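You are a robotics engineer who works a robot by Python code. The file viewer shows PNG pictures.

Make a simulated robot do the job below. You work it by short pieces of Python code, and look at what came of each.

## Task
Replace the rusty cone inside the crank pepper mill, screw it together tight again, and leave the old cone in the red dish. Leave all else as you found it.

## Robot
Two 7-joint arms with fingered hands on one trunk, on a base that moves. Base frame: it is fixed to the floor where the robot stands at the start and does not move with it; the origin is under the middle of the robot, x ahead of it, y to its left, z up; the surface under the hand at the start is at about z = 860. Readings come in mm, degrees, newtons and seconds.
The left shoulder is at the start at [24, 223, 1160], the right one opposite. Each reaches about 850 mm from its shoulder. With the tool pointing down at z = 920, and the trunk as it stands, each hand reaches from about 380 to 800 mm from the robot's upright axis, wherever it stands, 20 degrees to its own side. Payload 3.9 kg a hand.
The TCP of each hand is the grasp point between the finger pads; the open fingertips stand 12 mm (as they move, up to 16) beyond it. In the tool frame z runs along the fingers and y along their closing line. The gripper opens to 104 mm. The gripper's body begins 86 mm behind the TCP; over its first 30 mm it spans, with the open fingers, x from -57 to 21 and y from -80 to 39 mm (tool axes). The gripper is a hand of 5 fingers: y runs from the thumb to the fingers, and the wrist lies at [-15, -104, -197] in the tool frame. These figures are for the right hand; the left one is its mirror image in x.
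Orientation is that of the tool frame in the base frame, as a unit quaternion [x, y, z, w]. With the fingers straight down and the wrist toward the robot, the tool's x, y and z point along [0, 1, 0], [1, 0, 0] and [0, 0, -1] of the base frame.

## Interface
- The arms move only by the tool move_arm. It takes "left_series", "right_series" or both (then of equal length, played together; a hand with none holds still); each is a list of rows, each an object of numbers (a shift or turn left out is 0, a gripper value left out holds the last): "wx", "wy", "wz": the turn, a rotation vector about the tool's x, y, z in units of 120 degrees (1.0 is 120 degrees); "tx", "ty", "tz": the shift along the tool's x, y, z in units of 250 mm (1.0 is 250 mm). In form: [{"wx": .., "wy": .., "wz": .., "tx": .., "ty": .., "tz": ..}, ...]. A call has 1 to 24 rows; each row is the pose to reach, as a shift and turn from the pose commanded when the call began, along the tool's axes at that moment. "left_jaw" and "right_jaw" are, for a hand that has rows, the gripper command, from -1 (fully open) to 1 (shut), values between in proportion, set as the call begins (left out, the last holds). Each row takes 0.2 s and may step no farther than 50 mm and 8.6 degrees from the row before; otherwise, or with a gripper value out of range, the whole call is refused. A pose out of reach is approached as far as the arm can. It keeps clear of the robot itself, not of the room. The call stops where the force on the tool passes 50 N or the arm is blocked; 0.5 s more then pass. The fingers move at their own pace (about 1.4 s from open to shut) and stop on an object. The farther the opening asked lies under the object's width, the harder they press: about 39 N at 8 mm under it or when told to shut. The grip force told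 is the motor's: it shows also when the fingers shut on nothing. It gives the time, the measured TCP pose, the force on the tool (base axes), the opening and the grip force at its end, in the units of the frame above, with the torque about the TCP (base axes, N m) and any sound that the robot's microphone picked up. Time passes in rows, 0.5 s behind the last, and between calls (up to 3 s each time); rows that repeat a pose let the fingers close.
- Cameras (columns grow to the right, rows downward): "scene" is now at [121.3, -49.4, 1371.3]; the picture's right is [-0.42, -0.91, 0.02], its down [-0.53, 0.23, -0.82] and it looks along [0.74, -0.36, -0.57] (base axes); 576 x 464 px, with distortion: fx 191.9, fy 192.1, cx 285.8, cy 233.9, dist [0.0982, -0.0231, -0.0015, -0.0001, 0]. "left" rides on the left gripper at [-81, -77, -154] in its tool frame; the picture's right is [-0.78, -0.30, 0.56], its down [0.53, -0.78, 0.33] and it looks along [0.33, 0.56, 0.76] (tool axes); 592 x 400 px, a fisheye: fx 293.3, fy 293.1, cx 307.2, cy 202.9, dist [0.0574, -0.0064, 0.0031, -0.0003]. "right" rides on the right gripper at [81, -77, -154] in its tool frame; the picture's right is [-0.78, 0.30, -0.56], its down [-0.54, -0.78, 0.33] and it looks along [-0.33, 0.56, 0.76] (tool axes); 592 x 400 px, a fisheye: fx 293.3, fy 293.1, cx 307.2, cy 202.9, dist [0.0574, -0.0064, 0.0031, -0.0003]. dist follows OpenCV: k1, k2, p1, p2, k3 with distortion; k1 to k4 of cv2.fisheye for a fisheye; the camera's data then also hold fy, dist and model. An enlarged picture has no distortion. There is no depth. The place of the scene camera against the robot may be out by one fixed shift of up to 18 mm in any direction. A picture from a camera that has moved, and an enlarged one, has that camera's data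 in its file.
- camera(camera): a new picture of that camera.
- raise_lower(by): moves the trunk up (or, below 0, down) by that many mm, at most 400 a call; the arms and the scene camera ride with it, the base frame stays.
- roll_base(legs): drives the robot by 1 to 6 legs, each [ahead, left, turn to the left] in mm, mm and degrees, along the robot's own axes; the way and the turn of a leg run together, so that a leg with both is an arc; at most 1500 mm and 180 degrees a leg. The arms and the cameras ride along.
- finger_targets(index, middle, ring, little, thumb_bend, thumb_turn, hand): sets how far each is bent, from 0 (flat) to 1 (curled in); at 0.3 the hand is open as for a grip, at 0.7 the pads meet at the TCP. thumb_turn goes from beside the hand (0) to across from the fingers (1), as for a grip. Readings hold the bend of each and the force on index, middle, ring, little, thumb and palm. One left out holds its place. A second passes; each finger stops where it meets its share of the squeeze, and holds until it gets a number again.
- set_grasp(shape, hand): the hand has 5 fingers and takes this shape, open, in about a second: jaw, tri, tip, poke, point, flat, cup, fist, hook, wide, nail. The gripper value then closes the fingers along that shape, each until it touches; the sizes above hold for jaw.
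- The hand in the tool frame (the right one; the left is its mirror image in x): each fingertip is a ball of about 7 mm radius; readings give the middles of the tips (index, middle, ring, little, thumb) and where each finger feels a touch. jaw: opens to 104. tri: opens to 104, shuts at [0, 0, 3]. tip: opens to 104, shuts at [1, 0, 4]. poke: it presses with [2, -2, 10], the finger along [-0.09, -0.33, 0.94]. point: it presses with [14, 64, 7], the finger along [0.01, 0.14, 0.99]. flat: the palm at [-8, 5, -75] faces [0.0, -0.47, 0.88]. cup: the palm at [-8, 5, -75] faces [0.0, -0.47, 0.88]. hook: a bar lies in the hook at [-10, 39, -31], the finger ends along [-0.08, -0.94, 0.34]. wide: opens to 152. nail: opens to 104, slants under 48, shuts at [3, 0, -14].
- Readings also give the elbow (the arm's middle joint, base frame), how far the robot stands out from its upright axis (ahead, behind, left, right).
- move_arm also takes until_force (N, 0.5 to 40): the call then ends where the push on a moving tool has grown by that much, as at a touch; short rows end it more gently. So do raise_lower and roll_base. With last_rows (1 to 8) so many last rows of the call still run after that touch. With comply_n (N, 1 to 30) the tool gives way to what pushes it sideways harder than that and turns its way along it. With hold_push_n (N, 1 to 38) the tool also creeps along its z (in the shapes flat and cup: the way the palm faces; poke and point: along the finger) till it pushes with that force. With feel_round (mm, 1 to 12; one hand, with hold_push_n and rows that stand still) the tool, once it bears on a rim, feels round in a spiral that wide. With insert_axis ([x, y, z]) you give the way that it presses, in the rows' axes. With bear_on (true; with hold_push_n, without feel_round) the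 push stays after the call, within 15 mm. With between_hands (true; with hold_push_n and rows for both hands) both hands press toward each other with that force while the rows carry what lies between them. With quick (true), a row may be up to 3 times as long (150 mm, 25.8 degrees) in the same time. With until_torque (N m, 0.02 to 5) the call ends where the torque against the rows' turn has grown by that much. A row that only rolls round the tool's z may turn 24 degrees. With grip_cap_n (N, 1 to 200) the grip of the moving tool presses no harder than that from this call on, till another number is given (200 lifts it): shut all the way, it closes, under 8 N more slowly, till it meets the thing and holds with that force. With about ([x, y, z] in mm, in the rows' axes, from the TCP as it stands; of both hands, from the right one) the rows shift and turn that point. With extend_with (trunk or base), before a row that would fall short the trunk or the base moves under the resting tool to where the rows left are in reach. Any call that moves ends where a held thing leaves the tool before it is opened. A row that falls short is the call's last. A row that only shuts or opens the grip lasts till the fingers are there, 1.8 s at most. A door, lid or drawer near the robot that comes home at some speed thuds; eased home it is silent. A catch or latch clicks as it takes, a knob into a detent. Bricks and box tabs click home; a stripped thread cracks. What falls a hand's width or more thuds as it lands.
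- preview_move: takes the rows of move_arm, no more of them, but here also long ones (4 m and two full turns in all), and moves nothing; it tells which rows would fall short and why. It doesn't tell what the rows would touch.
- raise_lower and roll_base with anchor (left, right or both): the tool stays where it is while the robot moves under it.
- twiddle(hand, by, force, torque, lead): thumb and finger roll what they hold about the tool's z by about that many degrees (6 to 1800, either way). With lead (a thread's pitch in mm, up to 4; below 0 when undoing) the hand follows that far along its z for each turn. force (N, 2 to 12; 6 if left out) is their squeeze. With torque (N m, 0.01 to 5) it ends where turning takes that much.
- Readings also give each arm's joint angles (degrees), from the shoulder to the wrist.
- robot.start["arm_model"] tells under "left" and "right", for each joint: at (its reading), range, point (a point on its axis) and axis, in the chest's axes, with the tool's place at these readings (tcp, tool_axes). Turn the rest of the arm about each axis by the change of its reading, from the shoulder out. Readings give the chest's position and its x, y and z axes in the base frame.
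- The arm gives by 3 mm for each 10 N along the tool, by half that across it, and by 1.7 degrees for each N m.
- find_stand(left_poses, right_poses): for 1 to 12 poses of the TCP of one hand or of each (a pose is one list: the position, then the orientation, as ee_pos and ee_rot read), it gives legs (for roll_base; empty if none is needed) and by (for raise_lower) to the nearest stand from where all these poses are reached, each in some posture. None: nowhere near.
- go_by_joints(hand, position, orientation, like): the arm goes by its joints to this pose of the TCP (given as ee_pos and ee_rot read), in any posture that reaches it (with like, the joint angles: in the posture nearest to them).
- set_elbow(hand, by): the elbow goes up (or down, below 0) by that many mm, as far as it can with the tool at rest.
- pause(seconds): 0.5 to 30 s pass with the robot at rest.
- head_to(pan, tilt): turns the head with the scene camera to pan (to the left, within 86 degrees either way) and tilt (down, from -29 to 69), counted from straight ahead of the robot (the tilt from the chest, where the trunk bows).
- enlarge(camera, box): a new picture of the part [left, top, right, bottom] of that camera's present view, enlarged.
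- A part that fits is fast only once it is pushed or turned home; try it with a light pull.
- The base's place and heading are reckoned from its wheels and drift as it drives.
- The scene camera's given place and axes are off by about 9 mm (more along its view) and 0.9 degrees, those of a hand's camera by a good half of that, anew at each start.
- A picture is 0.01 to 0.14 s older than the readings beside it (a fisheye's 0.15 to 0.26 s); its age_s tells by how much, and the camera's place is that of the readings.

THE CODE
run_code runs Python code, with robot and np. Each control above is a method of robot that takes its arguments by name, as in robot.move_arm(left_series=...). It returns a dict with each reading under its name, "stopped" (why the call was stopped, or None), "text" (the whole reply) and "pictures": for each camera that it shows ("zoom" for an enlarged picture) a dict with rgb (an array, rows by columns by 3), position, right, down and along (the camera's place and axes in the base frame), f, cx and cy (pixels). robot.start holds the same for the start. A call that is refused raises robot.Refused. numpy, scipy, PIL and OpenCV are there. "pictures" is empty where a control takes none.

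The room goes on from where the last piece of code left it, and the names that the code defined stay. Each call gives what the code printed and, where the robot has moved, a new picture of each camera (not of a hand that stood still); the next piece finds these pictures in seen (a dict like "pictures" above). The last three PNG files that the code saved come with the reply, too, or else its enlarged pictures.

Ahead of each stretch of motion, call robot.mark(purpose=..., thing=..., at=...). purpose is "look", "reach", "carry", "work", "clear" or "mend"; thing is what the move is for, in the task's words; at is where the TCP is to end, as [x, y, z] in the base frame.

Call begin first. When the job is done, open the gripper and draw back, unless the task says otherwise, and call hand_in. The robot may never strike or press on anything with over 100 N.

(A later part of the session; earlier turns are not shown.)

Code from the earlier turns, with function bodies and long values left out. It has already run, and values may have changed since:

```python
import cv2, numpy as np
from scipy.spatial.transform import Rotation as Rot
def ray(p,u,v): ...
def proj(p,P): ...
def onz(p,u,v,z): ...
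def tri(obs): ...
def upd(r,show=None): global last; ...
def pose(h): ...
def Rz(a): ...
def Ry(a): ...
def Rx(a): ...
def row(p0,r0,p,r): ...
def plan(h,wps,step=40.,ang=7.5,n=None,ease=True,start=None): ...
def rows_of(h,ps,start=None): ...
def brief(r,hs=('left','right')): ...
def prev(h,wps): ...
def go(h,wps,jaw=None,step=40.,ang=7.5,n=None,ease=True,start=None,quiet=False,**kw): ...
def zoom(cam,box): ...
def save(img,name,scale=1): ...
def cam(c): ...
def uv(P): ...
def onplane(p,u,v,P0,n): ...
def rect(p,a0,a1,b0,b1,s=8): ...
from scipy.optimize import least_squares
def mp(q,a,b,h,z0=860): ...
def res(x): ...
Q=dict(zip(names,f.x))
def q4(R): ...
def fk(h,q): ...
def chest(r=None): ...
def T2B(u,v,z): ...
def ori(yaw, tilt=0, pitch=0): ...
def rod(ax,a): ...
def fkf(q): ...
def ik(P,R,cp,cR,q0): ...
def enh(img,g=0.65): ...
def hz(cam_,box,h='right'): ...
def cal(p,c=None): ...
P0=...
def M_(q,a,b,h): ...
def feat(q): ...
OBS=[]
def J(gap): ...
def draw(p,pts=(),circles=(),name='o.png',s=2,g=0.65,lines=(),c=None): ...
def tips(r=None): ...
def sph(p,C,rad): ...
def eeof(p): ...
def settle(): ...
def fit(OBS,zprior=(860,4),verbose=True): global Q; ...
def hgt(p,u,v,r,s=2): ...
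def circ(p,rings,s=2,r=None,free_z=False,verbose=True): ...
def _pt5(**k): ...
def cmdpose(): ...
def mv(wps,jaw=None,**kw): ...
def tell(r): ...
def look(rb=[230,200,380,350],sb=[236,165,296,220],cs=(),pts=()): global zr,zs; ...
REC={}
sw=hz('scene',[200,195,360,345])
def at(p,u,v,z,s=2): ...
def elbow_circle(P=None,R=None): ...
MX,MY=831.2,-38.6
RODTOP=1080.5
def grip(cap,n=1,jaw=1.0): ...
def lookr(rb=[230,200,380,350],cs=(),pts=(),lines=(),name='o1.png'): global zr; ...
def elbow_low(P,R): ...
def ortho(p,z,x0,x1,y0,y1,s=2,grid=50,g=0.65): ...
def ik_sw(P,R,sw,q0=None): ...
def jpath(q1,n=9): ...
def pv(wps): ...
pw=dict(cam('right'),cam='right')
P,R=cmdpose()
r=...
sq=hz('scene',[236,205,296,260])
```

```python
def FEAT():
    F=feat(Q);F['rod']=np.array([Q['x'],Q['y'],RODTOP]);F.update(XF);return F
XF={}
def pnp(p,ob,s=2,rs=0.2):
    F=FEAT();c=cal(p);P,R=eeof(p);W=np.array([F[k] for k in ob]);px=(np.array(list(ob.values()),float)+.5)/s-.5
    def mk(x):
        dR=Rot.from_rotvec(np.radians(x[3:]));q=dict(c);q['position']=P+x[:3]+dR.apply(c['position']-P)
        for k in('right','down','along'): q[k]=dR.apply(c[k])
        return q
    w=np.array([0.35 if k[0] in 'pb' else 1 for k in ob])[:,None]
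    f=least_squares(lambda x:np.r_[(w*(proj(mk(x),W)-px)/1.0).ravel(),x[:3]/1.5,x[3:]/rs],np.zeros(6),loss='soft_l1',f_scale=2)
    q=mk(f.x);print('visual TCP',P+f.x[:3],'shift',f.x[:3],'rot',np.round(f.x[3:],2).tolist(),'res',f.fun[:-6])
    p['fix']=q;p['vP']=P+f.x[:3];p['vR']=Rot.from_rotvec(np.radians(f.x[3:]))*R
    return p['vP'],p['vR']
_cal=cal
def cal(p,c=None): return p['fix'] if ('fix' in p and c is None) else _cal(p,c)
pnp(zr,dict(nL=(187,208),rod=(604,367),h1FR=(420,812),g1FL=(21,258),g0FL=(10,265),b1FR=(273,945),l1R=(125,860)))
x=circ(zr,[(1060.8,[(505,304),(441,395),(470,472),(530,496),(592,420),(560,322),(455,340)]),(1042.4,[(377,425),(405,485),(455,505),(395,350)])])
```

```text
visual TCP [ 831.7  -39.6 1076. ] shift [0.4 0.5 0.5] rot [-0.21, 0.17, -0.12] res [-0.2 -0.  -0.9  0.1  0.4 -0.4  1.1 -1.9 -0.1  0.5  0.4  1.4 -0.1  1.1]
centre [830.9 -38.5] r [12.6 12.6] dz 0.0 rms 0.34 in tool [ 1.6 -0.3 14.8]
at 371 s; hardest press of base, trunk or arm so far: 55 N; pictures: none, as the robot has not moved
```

```python
r=mv([([830.8,-38.2,1056.5],ori(5))],jaw=J(34),step=9)
r=grip(12)
REC['crank_on']=dict(cmd=cmdpose(),z=lookr([210,190,410,390],name='o0.png'))
robot.mark(purpose='carry',thing='crank of the pepper mill',at=[815,-190,875])
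P,R=cmdpose()
r=mv([(P+[0,0,46],R)],step=8,grip_cap_n=12,until_force=8)
lookr([210,190,410,390])
sq=hz('scene',[236,205,296,260]);draw(sq,name='o2.png',g=0.8)
```

```text
t 373.2 stopped: None
right pos [831.5, -37.6, 1056.6] y [0.996, 0.086, -0.003] z [-0.003, -0.0, -1.0] F [0.1, -0.3, -0.1] T [0.02, -0.02, 0.0] gap 35.1 grip 0.1 ff [0.1, 0.0, 0.0, 0.0, 0.1, 0.1]
   joints [45.1, 37.6, 22.1, 67.8, 4.7, -86.3, 6.1] elbow [464.3, -115.4, 1111.6]
   settled [ 831.   -37.9 1057. ] elbow uv [ 410. -246. 1112.] tips [8.0, 24.4, 3.6] [0.0, -23.8, 2.9]
    ["right joints allow a turn about the tool's z of: [70.0, -60.0]", 'hardest press of base, trunk or arm so far: 55 N', 'stops so far: 1']
t 374.8 stopped: None
right pos [831.8, -37.7, 1056.6] y [0.996, 0.086, -0.003] z [-0.003, -0.0, -1.0] F [0.4, -0.3, 0.9] T [0.01, 0.0, 0.01] gap 19.3 grip 11.8 ff [5.6, 5.9, 0.0, 0.0, 10.7, 0.1]
   joints [45.1, 37.6, 22.2, 67.8, 4.7, -86.3, 6.1] elbow [464.3, -115.4, 1111.6]
   settled [ 831.2  -38.  1057. ] tips [9.7, 15.4, 3.6] [-0.4, -17.1, 3.7]
    ["right joints allow a turn about the tool's z of: [70.0, -60.0]", 'hardest press of base, trunk or arm so far: 55 N', 'stops so far: 1']
    touch [[7.1, 10.0, 3.6], [-7.1, 11.8, 3.9], None, None, [-0.5, -12.0, 2.7]] tips [[9.7, 15.4, 3.6], [-8.3, 15.9, 3.9], [-24.8, -6.7, -60.0], [-35.7, -6.7, -66.5], [-0.4, -17.1, 3.7]]
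t 377.2 stopped: None
right pos [831.2, -39.9, 1103.1] y [0.996, 0.086, -0.003] z [-0.003, 0.003, -1.0] F [-0.2, -0.2, -1.2] T [0.02, 0.02, -0.03] gap 18.3 grip 12.6 ff [5.7, 5.3, 0.0, 0.0, 10.2, 0.1]
   joints [50.9, 39.3, 19.8, 67.9, 4.3, -91.2, 5.3] elbow [480.1, -111.9, 1132.1]
   settled [ 831.7  -39.4 1104.1] elbow uv [ 426. -247. 1132.] tips [8.8, 14.4, 4.2] [-0.4, -17.1, 3.7]
    ["right joints allow a turn about the tool's z of: [70.0, -60.0]", 'hardest press of base, trunk or arm so far: 55 N', 'stops so far: 1']
at 377 s; hardest press of base, trunk or arm so far: 55 N; pictures: scene, right, o0.png, o1.png, o2.png
```

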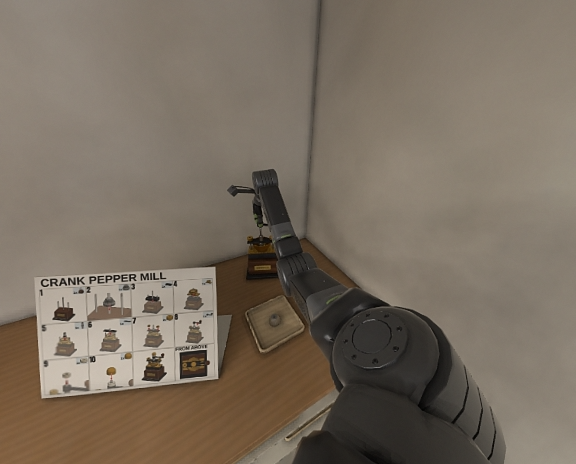

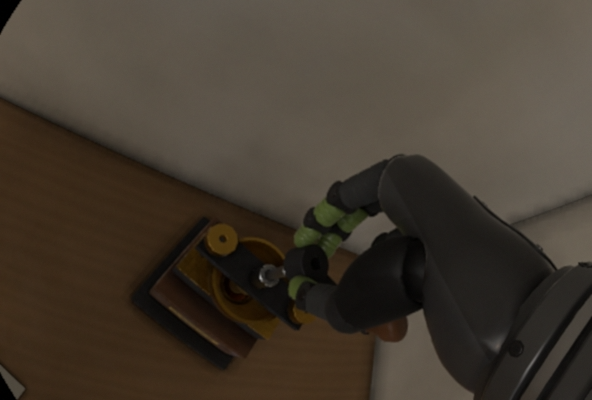

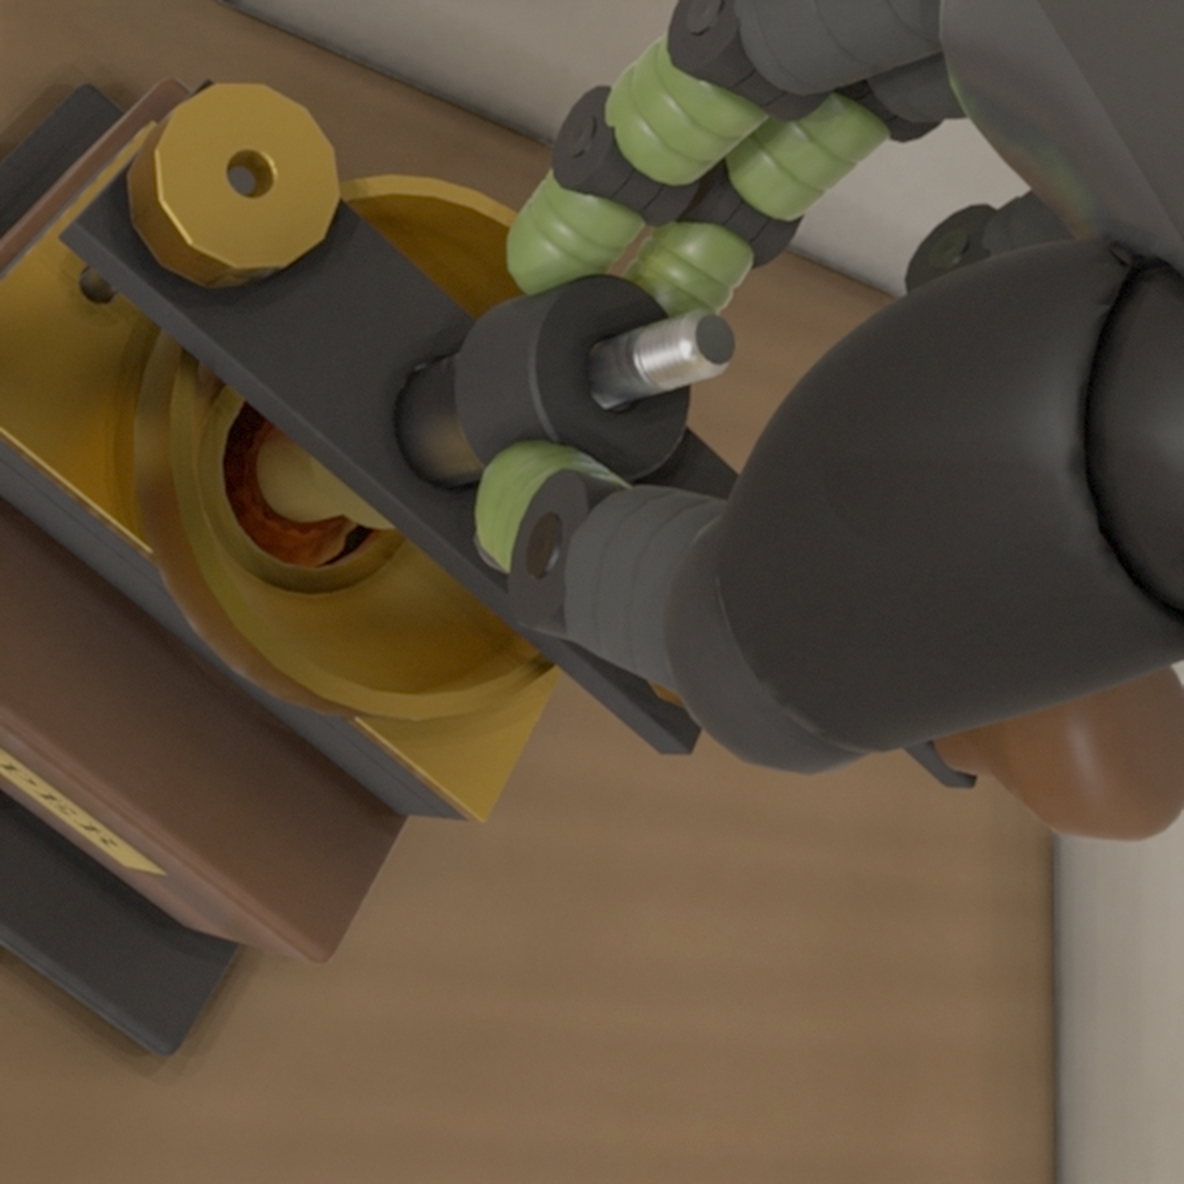

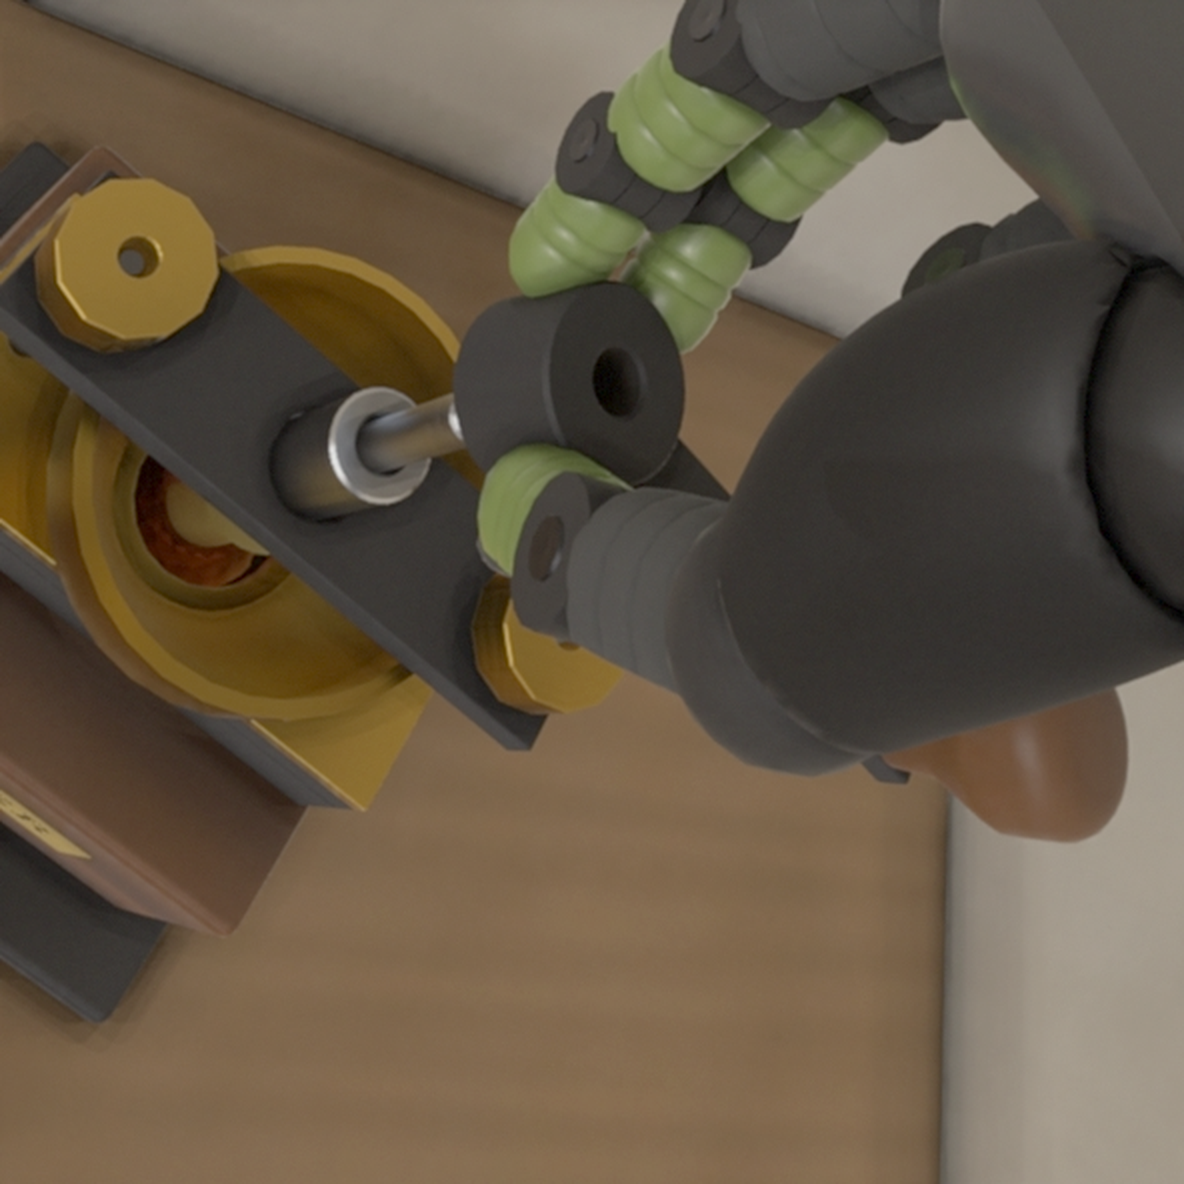

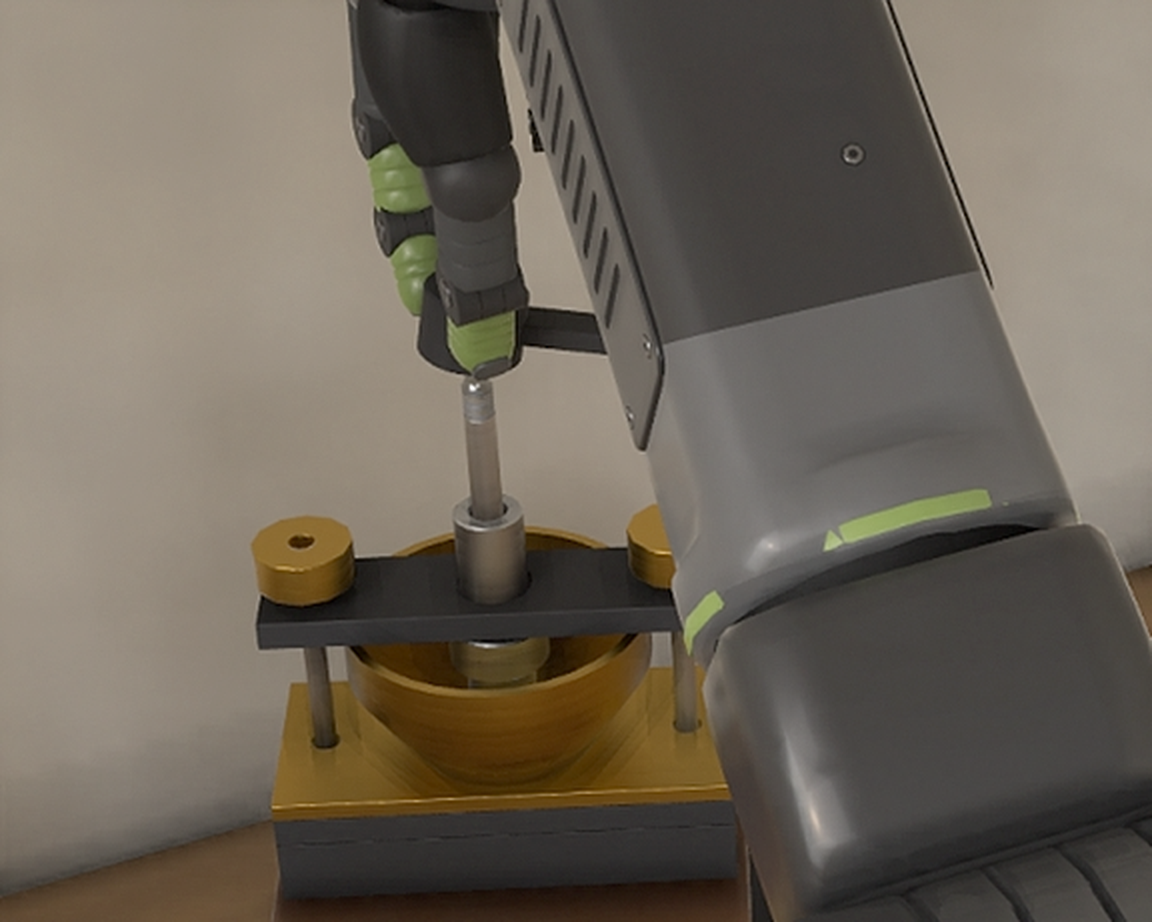

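```python
REC['crank_hover']=dict(cmd=cmdpose(),z=zr)
pv([([822,-150,1105],ori(5)),([815,-190,1020],ori(5)),([815,-190,875],ori(5))])
r=mv([([822,-150,1105],ori(5)),([815,-190,1020],ori(5)),([815,-190,893],ori(5))],step=32,grip_cap_n=18)
assert r['stopped'] is None
lookr([210,190,410,390],name='o0.png')
r=mv([([815,-190,868],ori(5))],step=4,ease=False,until_force=3.5,grip_cap_n=10)
lookr([210,190,410,390])
```

```text
every row is in reach
t 380.1 stopped: None
right pos [815.1, -190.8, 892.4] y [0.996, 0.086, -0.003] z [-0.003, 0.003, -1.0] F [-1.2, 0.2, -1.0] T [0.04, 0.02, 0.0] gap 17.1 grip 17.7 ff [8.7, 8.7, 0.0, 0.0, 16.3, 0.0]
   joints [21.2, 37.4, 45.8, 61.4, 14.5, -66.4, -10.3] elbow [413.0, -189.0, 1043.7]
   settled [ 816.  -189.4  893.5] elbow uv [ 340. -301. 1044.] tips [8.8, 14.4, 4.2] [-0.4, -17.1, 3.7]
    ["right joints allow a turn about the tool's z of: [80.0, -50.0]", 'hardest press of base, trunk or arm so far: 55 N', 'stops so far: 1']
t 382.0 stopped: stopped in row 7 (right hand): the force on the tool changed by as much as was asked; the commanded pose now lies on the row's line, as far along as the tool got
right pos [815.3, -190.3, 877.0] y [0.996, 0.086, -0.003] z [-0.003, -0.0, -1.0] F [0.0, 0.0, 1.6] T [-0.05, 0.02, -0.03] gap 18.0 grip 10.1 ff [4.5, 6.2, 0.0, 0.1, 9.8, 0.0]
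   joints [21.0, 37.0, 45.6, 58.9, 14.5, -63.5, -10.8] elbow [409.0, -189.1, 1042.2]
   settled [ 815.4 -190.2  876.6] elbow uv [ 336. -300. 1042.] tips [7.2, 14.2, 4.0] [0.3, -18.1, 2.6]
    ["right joints allow a turn about the tool's z of: [80.0, -40.0]", 'hardest press of base, trunk or arm so far: 55 N', 'stops so far: 1', "stopped in row 7 (right hand): the force on the tool changed by as much as was asked; the commanded pose now lies on the row's line, as far along as the tool got"]
at 382 s; hardest press of base, trunk or arm so far: 55 N; pictures: scene, right, o0.png, o1.png
```

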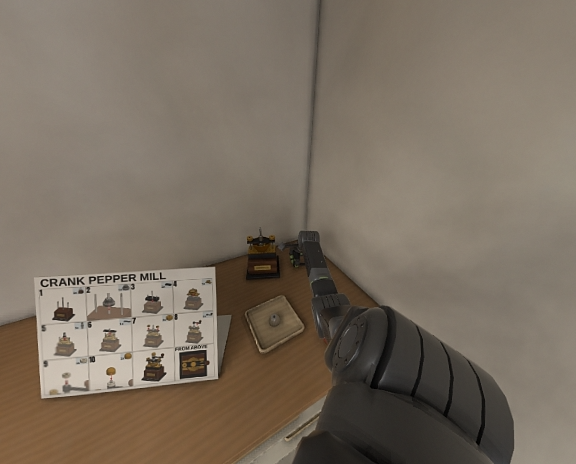

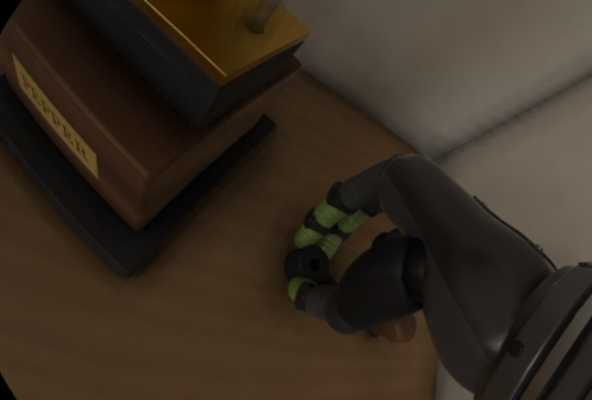

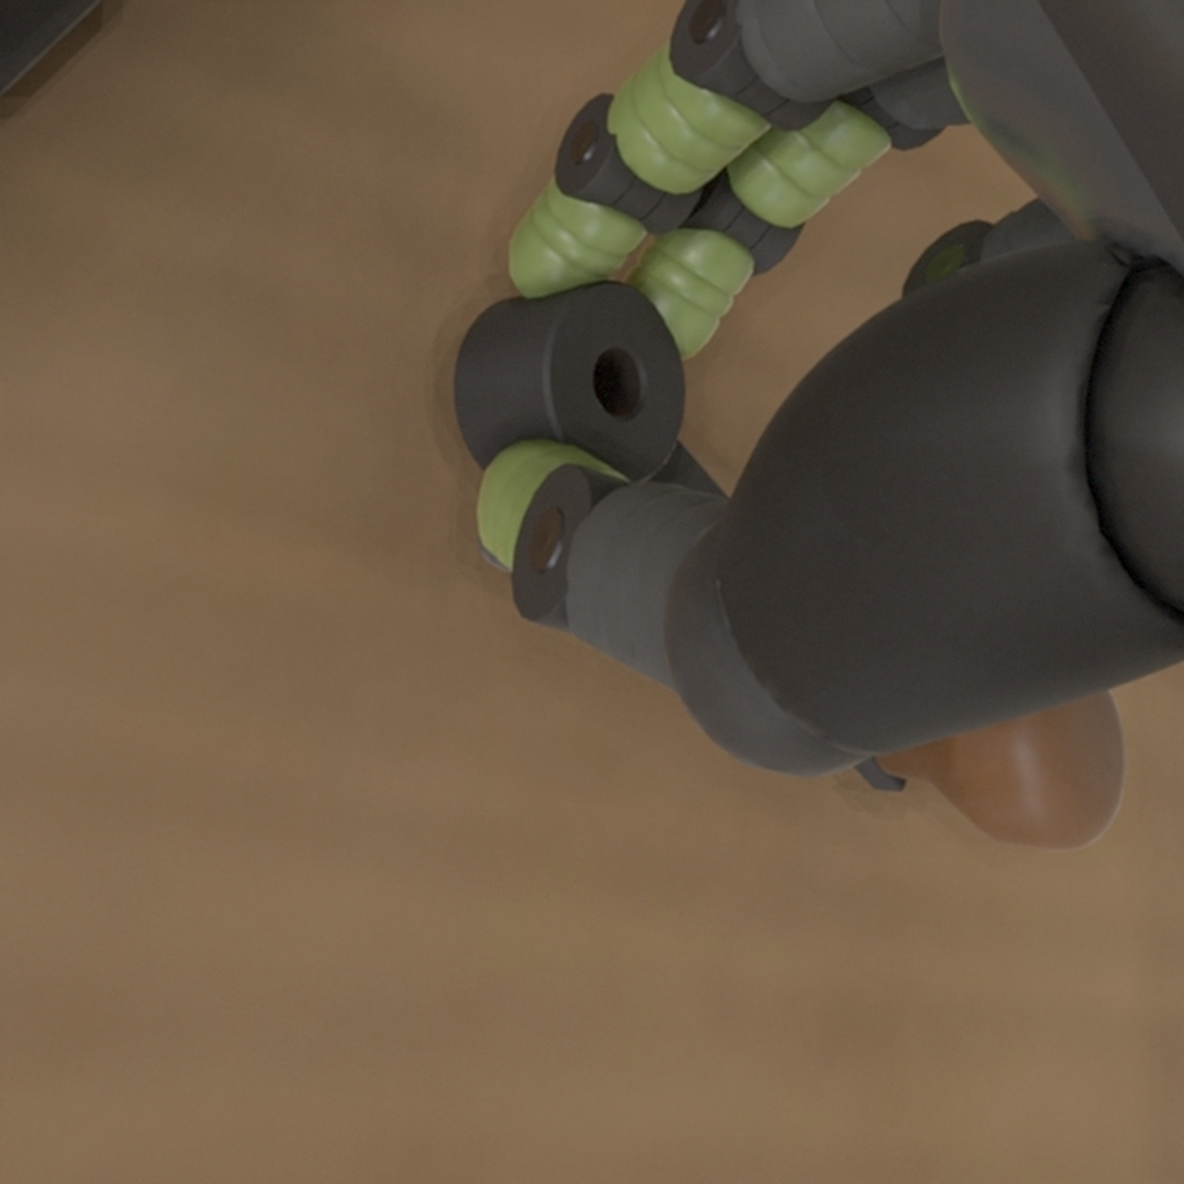

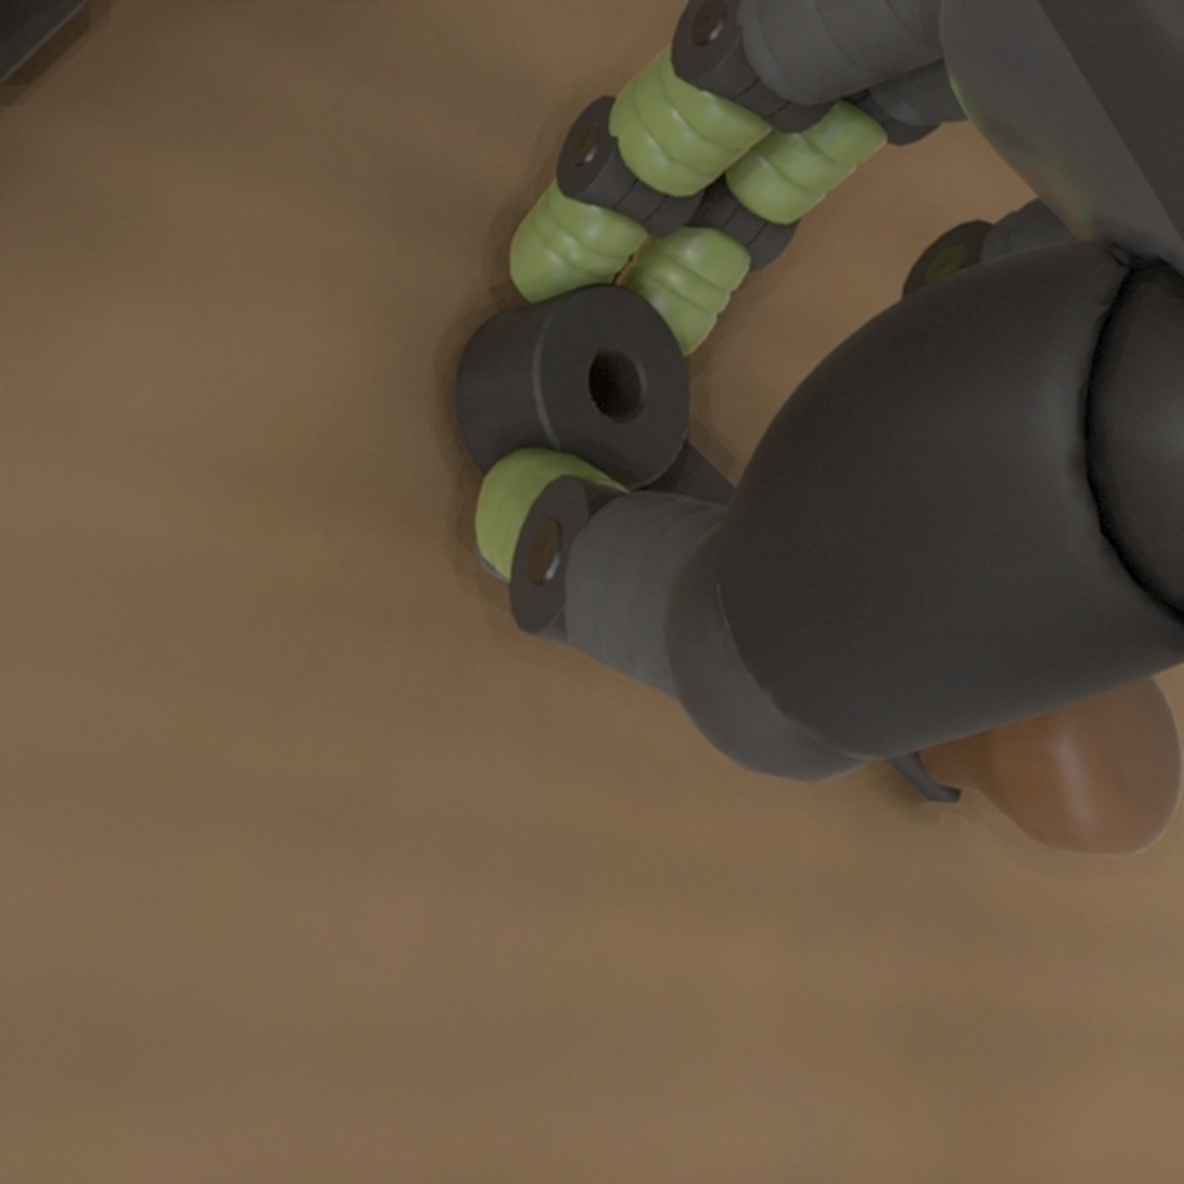

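```python
REC['crank_tab']=dict(cmd=cmdpose(),z=zr)
robot.mark(purpose='clear',thing='crank of the pepper mill',at=[812,-185,1000])
P,R=cmdpose()
r=mv([(P+[0,0,0.3],R),(P+[0,0,0.6],R)],jaw=J(38),n=2,ease=False,quiet=True)
REC['crank_open']=dict(cmd=cmdpose(),z=lookr([210,190,410,390],name='o0.png'))
r=mv([(P+[0,0,50],R),([815,-180,1040],ori(-10)),([818,-160,1085],ori(-20))],step=36)
NR=M_(Q,0,-48,0)[:2];NL=M_(Q,0,48,0)[:2];print(NR,NL)
robot.mark(purpose='reach',thing='right thumb nut of the pepper mill',at=[NR[0],NR[1],1033])
r=upd(robot.set_grasp(shape='tip',hand='right'));settle()
for z in (1033,):
    pv([([*NR,1060],ori(-40))]+[([*NR,z],ori(a)) for a in (-45,-20,10,40,10,-20,-45)])
    pv([([*NL,1120],ori(0))]+[([*NL,z],ori(a,-15)) for a in (0,-20,-35,-20,10,45,10,-20,-35)])
```

```text
settled [ 815.  -190.1  876.5] elbow uv [ 336. -298. 1043.] tips [9.4, 25.8, 4.0] [0.2, -27.0, 2.7]
    ["right joints allow a turn about the tool's z of: [80.0, -40.0]", 'hardest press of base, trunk or arm so far: 55 N', 'stops so far: 1']
t 385.9 stopped: None
right pos [816.9, -162.1, 1086.9] y [0.94, -0.341, 0.004] z [0.004, 0.001, -1.0] F [0.2, 0.9, 0.2] T [-0.02, -0.01, -0.02] gap 37.6 grip 0.0 ff [0.0, 0.0, 0.1, 0.1, 0.0, 0.0]
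   joints [40.3, 42.7, 31.1, 74.3, -6.1, -94.7, 18.1] elbow [466.1, -153.4, 1107.7]
   settled [ 818.9 -161.9 1085.7] elbow uv [ 401. -283. 1108.] tips [9.4, 25.8, 4.0] [0.2, -27.0, 2.7]
    ["right joints allow a turn about the tool's z of: [70.0, -90.0]", 'hardest press of base, trunk or arm so far: 55 N', 'stops so far: 1']
[825.5 -86. ] [836.9   9.3]
every row is in reach
every row is in reach
at 387 s; hardest press of base, trunk or arm so far: 55 N; pictures: scene, right, o0.png
```

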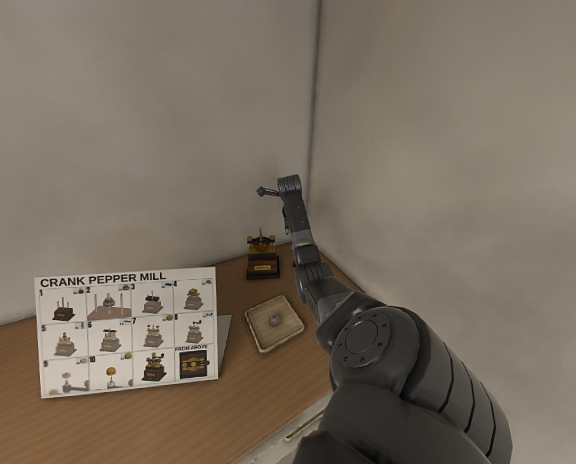

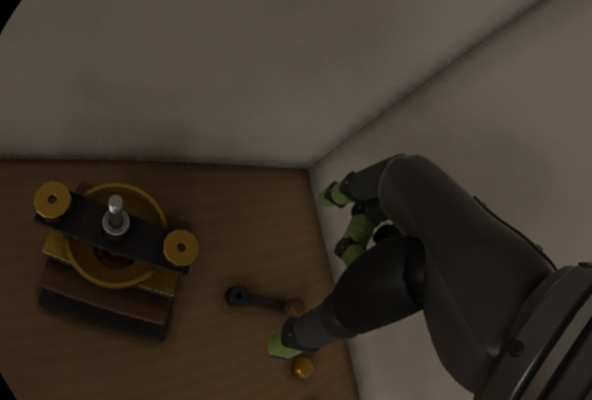

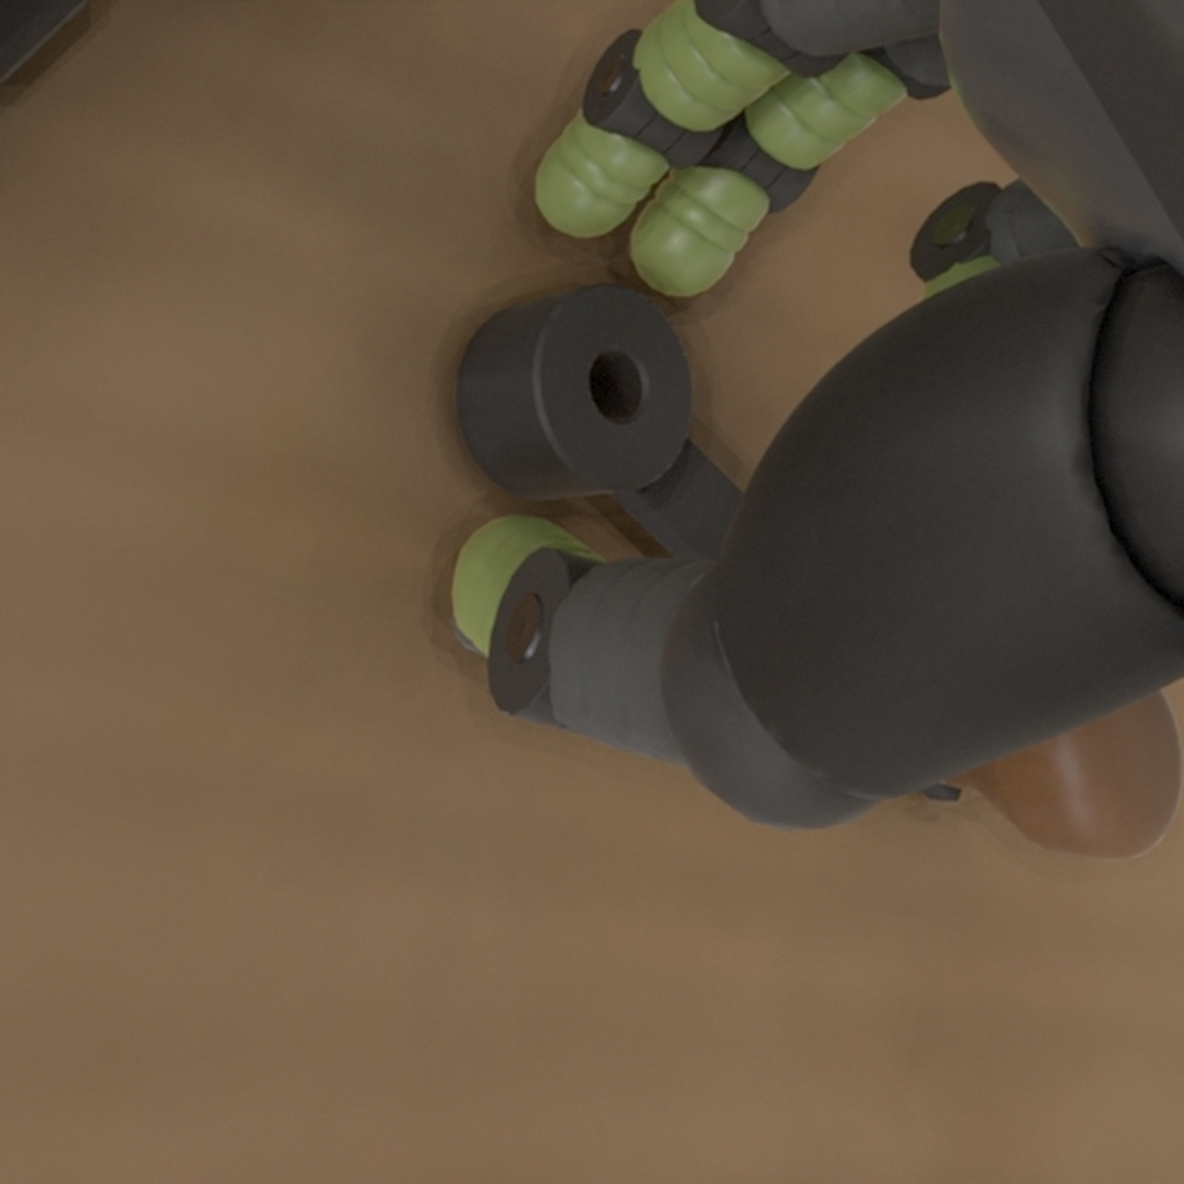

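```python
r=mv([([824,-95,1075],ori(-40)),([*NR,1052],ori(-45))],jaw=J(38),step=20,ang=6)
lookr([170,130,400,360])
sq=hz('scene',[236,205,296,260]);draw(sq,name='o2.png',g=0.8)
```

```text
t 388.5 stopped: None
right pos [825.8, -87.4, 1052.5] y [0.707, -0.707, 0.003] z [0.003, -0.001, -1.0] F [0.0, -0.6, -0.7] T [0.0, 0.01, -0.01] gap 39.4 grip 0.1 ff [0.1, 0.1, 0.0, 0.1, 0.0, 0.0]
   joints [51.1, 34.2, 19.5, 60.7, -26.1, -96.3, 48.4] elbow [472.1, -84.8, 1124.0]
   settled [ 825.   -87.1 1052.7] elbow uv [ 427. -219. 1124.] tips [-0.2, 26.2, 3.1] [0.0, -26.6, 2.6]
    ["right joints allow a turn about the tool's z of: [30.0, -120.0]", 'hardest press of base, trunk or arm so far: 55 N', 'stops so far: 1']
at 388 s; hardest press of base, trunk or arm so far: 55 N; pictures: scene, right, o1.png, o2.png
```

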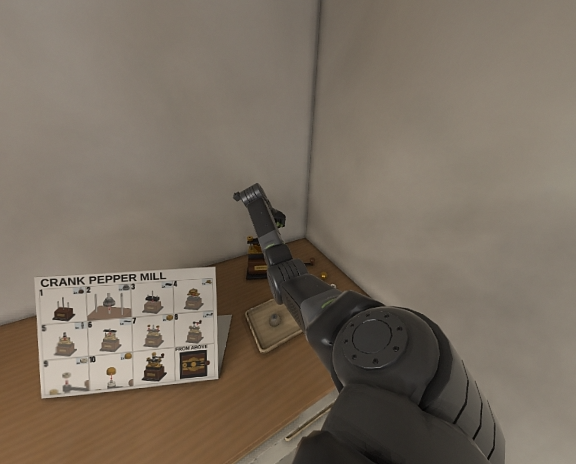

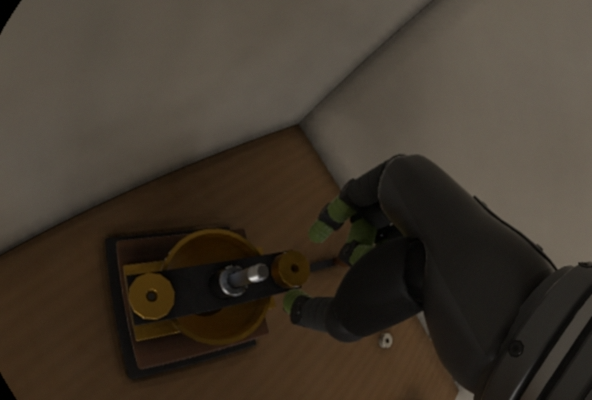

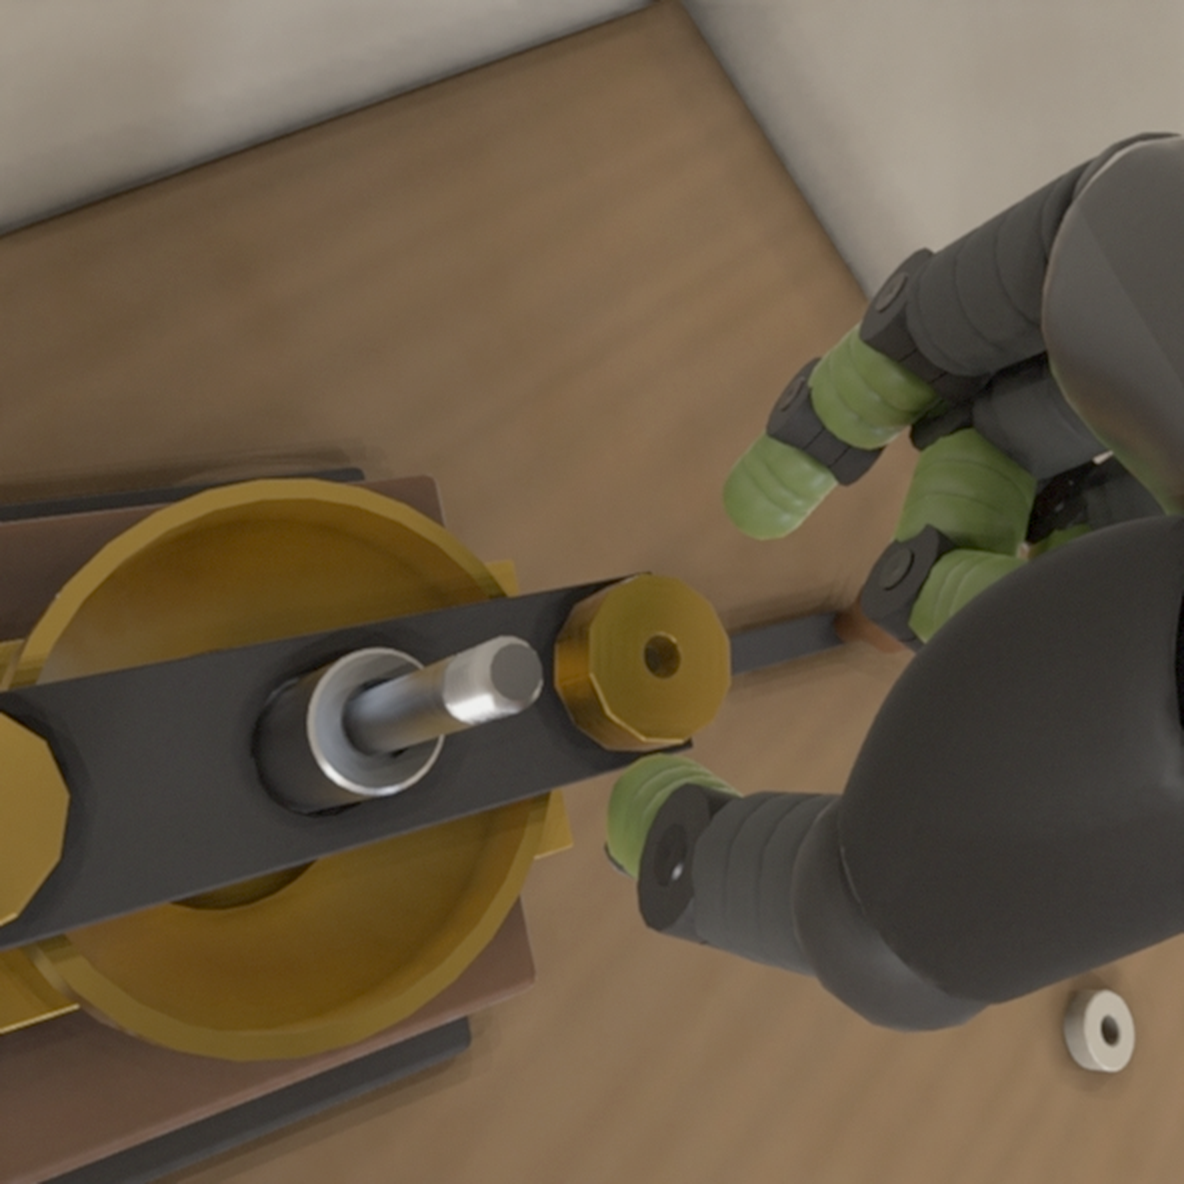

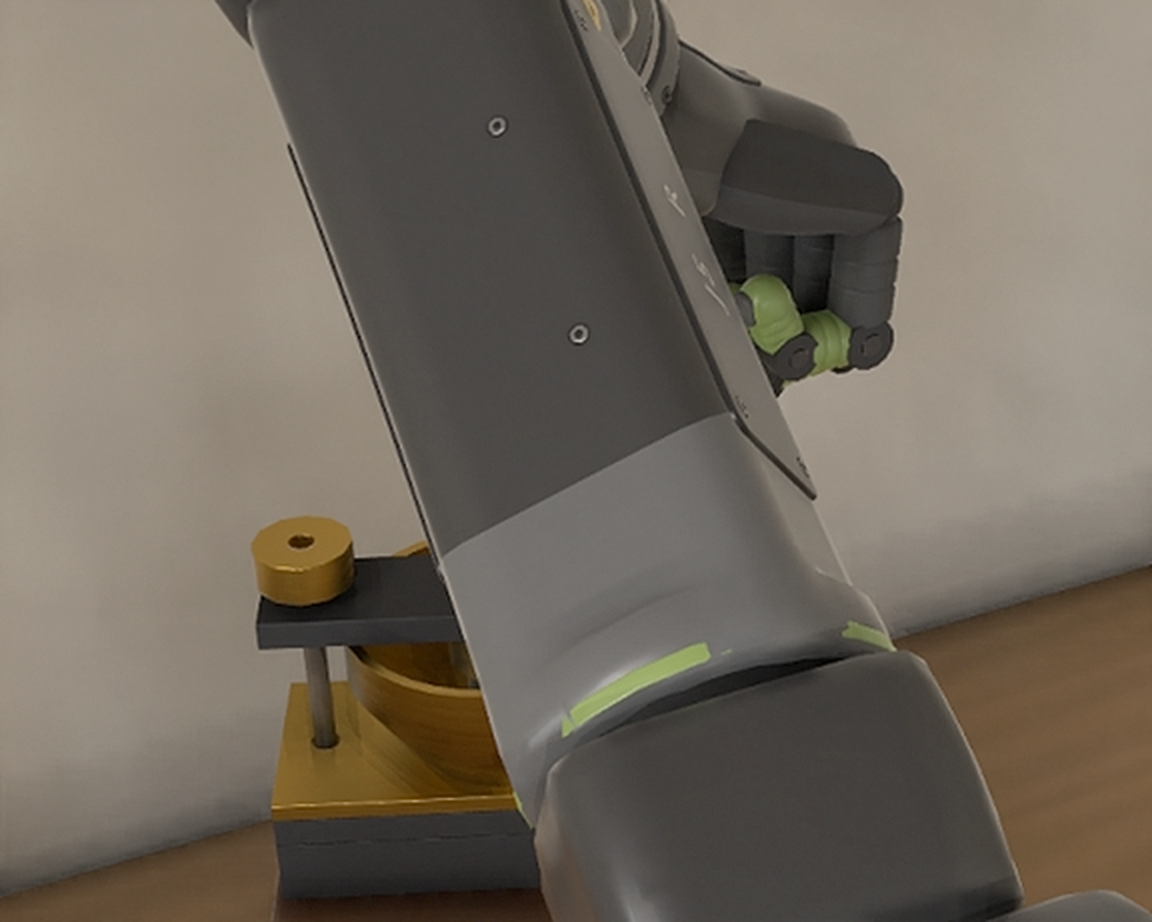

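```python
P0['hrod']=218.;Q['hrod']=218.
_feat=feat
def feat(q):
    F=_feat(q);F['rod']=M_(q,0,0,q['hrod']);return F
zN=zr;zN2=hz('right',[100,215,290,400])
def strip(p): return {k:v for k,v in p.items() if k!='fix'}
OBS.append((zN,2,dict(nR=(662,655),rod=(518,673),h1BR=(513,561),h1FR=(574,846),b1BR=(435,476),b1FR=(536,980),g1FR=(692,744),g1BR=(650,572),p1BR=(361,467),p1FR=(471,1040))))
OBS.append((REC['crank_on']['z'],2,dict(nL=(253,174),rod=(716,339),h1FR=(484,823),g1FL=(72,228),g0FL=(59,238),g1FR=(690,754),g0FR=(661,752),b1FR=(322,966),l1R=(167,875),p1FR=(172,1056))))
OBS.append((REC['spacer_on']['z'],2,dict(nL=(167,148),rod=(695,453),h1FR=(291,1176),g1FR=(584,1112),g0FR=(548,1107))))
OBS.append((REC['crank_hover']['z'],2,dict(nL=(140,258),h1FR=(364,811),g1FR=(529,750),g0FR=(505,748),b1FR=(227,938),l1R=(92,858),p1FR=(98,1024),p1BL=(38,141),b1BL=(103,145))))
f=fit(OBS)
RODTOP=Q['z0']+Q['hrod'];MX,MY=Q['x'],Q['y'];NR=M_(Q,0,-Q['s'],0)[:2];NL=M_(Q,0,Q['s'],0)[:2];print(RODTOP,NR,NL,Q['z0']+Q['hn'])
pnp(zN,OBS[-4][2]);print(cmdpose()[0])
```

```text
{'x': (831.0, 0.5), 'y': (-37.9, 0.4), 'yaw': (-6.8, 0.2), 'z0': (863.7, 1.7), 'P': (73.9, 0.3), 'hp': (9.9, 1.4), 'Ba': (54.7, 0.3), 'Bb': (61.8, 0.3), 'hb': (79.2, 1.2), 'Ra': (27.7, 0.2), 'Rb': (59.8, 0.2), 'hr': (104.8, 1.3), 'hpl': (109.2, 1.2), 's': (47.8, 0.2), 'Ga': (14.7, 0.1), 'Gb': (59.6, 0.2), 'hg0': (150.3, 1.3), 'hg1': (157.4, 1.3), 'hn': (172.9, 1.3), 'lw': (35.1, 0.2), 'l0': (34.4, 1.2), 'l1': (58.2, 1.2), 'hrod': (218.9, 1.4)}
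{'right': [-1.99, -3.7, -3.28, 0.47, -0.0, 0.03], 'scene': [-5.83, 4.02, 9.84, 0.22, -0.09, 0.38]}
right rms 0.49 [] [-0.15, 0.36, 0.1, -0.11, -0.04, 0.03]
scene rms 0.46 [] [-0.05, -0.05, -0.21, 0.07, -0.05, 0.03]
right rms 0.75 ['r0FR', 'g1FL'] [-0.3, 0.06, 0.35, 0.12, -0.02, 0.1]
right rms 0.44 [] [-0.16, 0.15, 0.08, 0.1, -0.03, -0.04]
right rms 1.11 ['r0FR'] [1.11, -1.27, -0.56, 0.02, 0.05, 0.0]
scene rms 0.42 [] [-0.13, -0.14, 0.15, 0.09, -0.06, -0.03]
right rms 0.63 [] [0.44, -0.69, 0.05, -0.01, 0.02, 0.04]
right rms 0.59 [] [-0.02, -0.12, 0.23, -0.0, 0.07, -0.03]
right rms 0.3 [] [-0.25, 1.01, -0.1, -0.1, -0.02, -0.09]
right rms 0.49 [] [-1.24, 0.0, -0.14, 0.05, -0.14, 0.0]
tips [ 0.5 -0.9  0.2  0.4  0.2  0.5 -0.1  0.2  0.4  1.2 -0.4  0.3  0.7  0.6  0.4  0.5  0.4 -0.3  0.  -0.  -0.   0.8  0.2  0.  -0.2 -1. ]
1082.6110079320365 [825.3 -85.3] [836.7   9.6] 1036.6625353884435
visual TCP [ 825.5  -87.6 1053.4] shift [ 0.5 -0.4  0.6] rot [0.04, 0.01, -0.08] res [-0.   0.6  0.1 -0.5 -0.5 -0.3 -0.5 -1.4  0.1 -0.9  0.9  0.9  0.2  1.   0.3  0.3  0.3  0.2  0.3  0.5]
[ 825.5  -86.  1051.4]
at 388 s; hardest press of base, trunk or arm so far: 55 N; pictures: scene, 712_zoom.png
```

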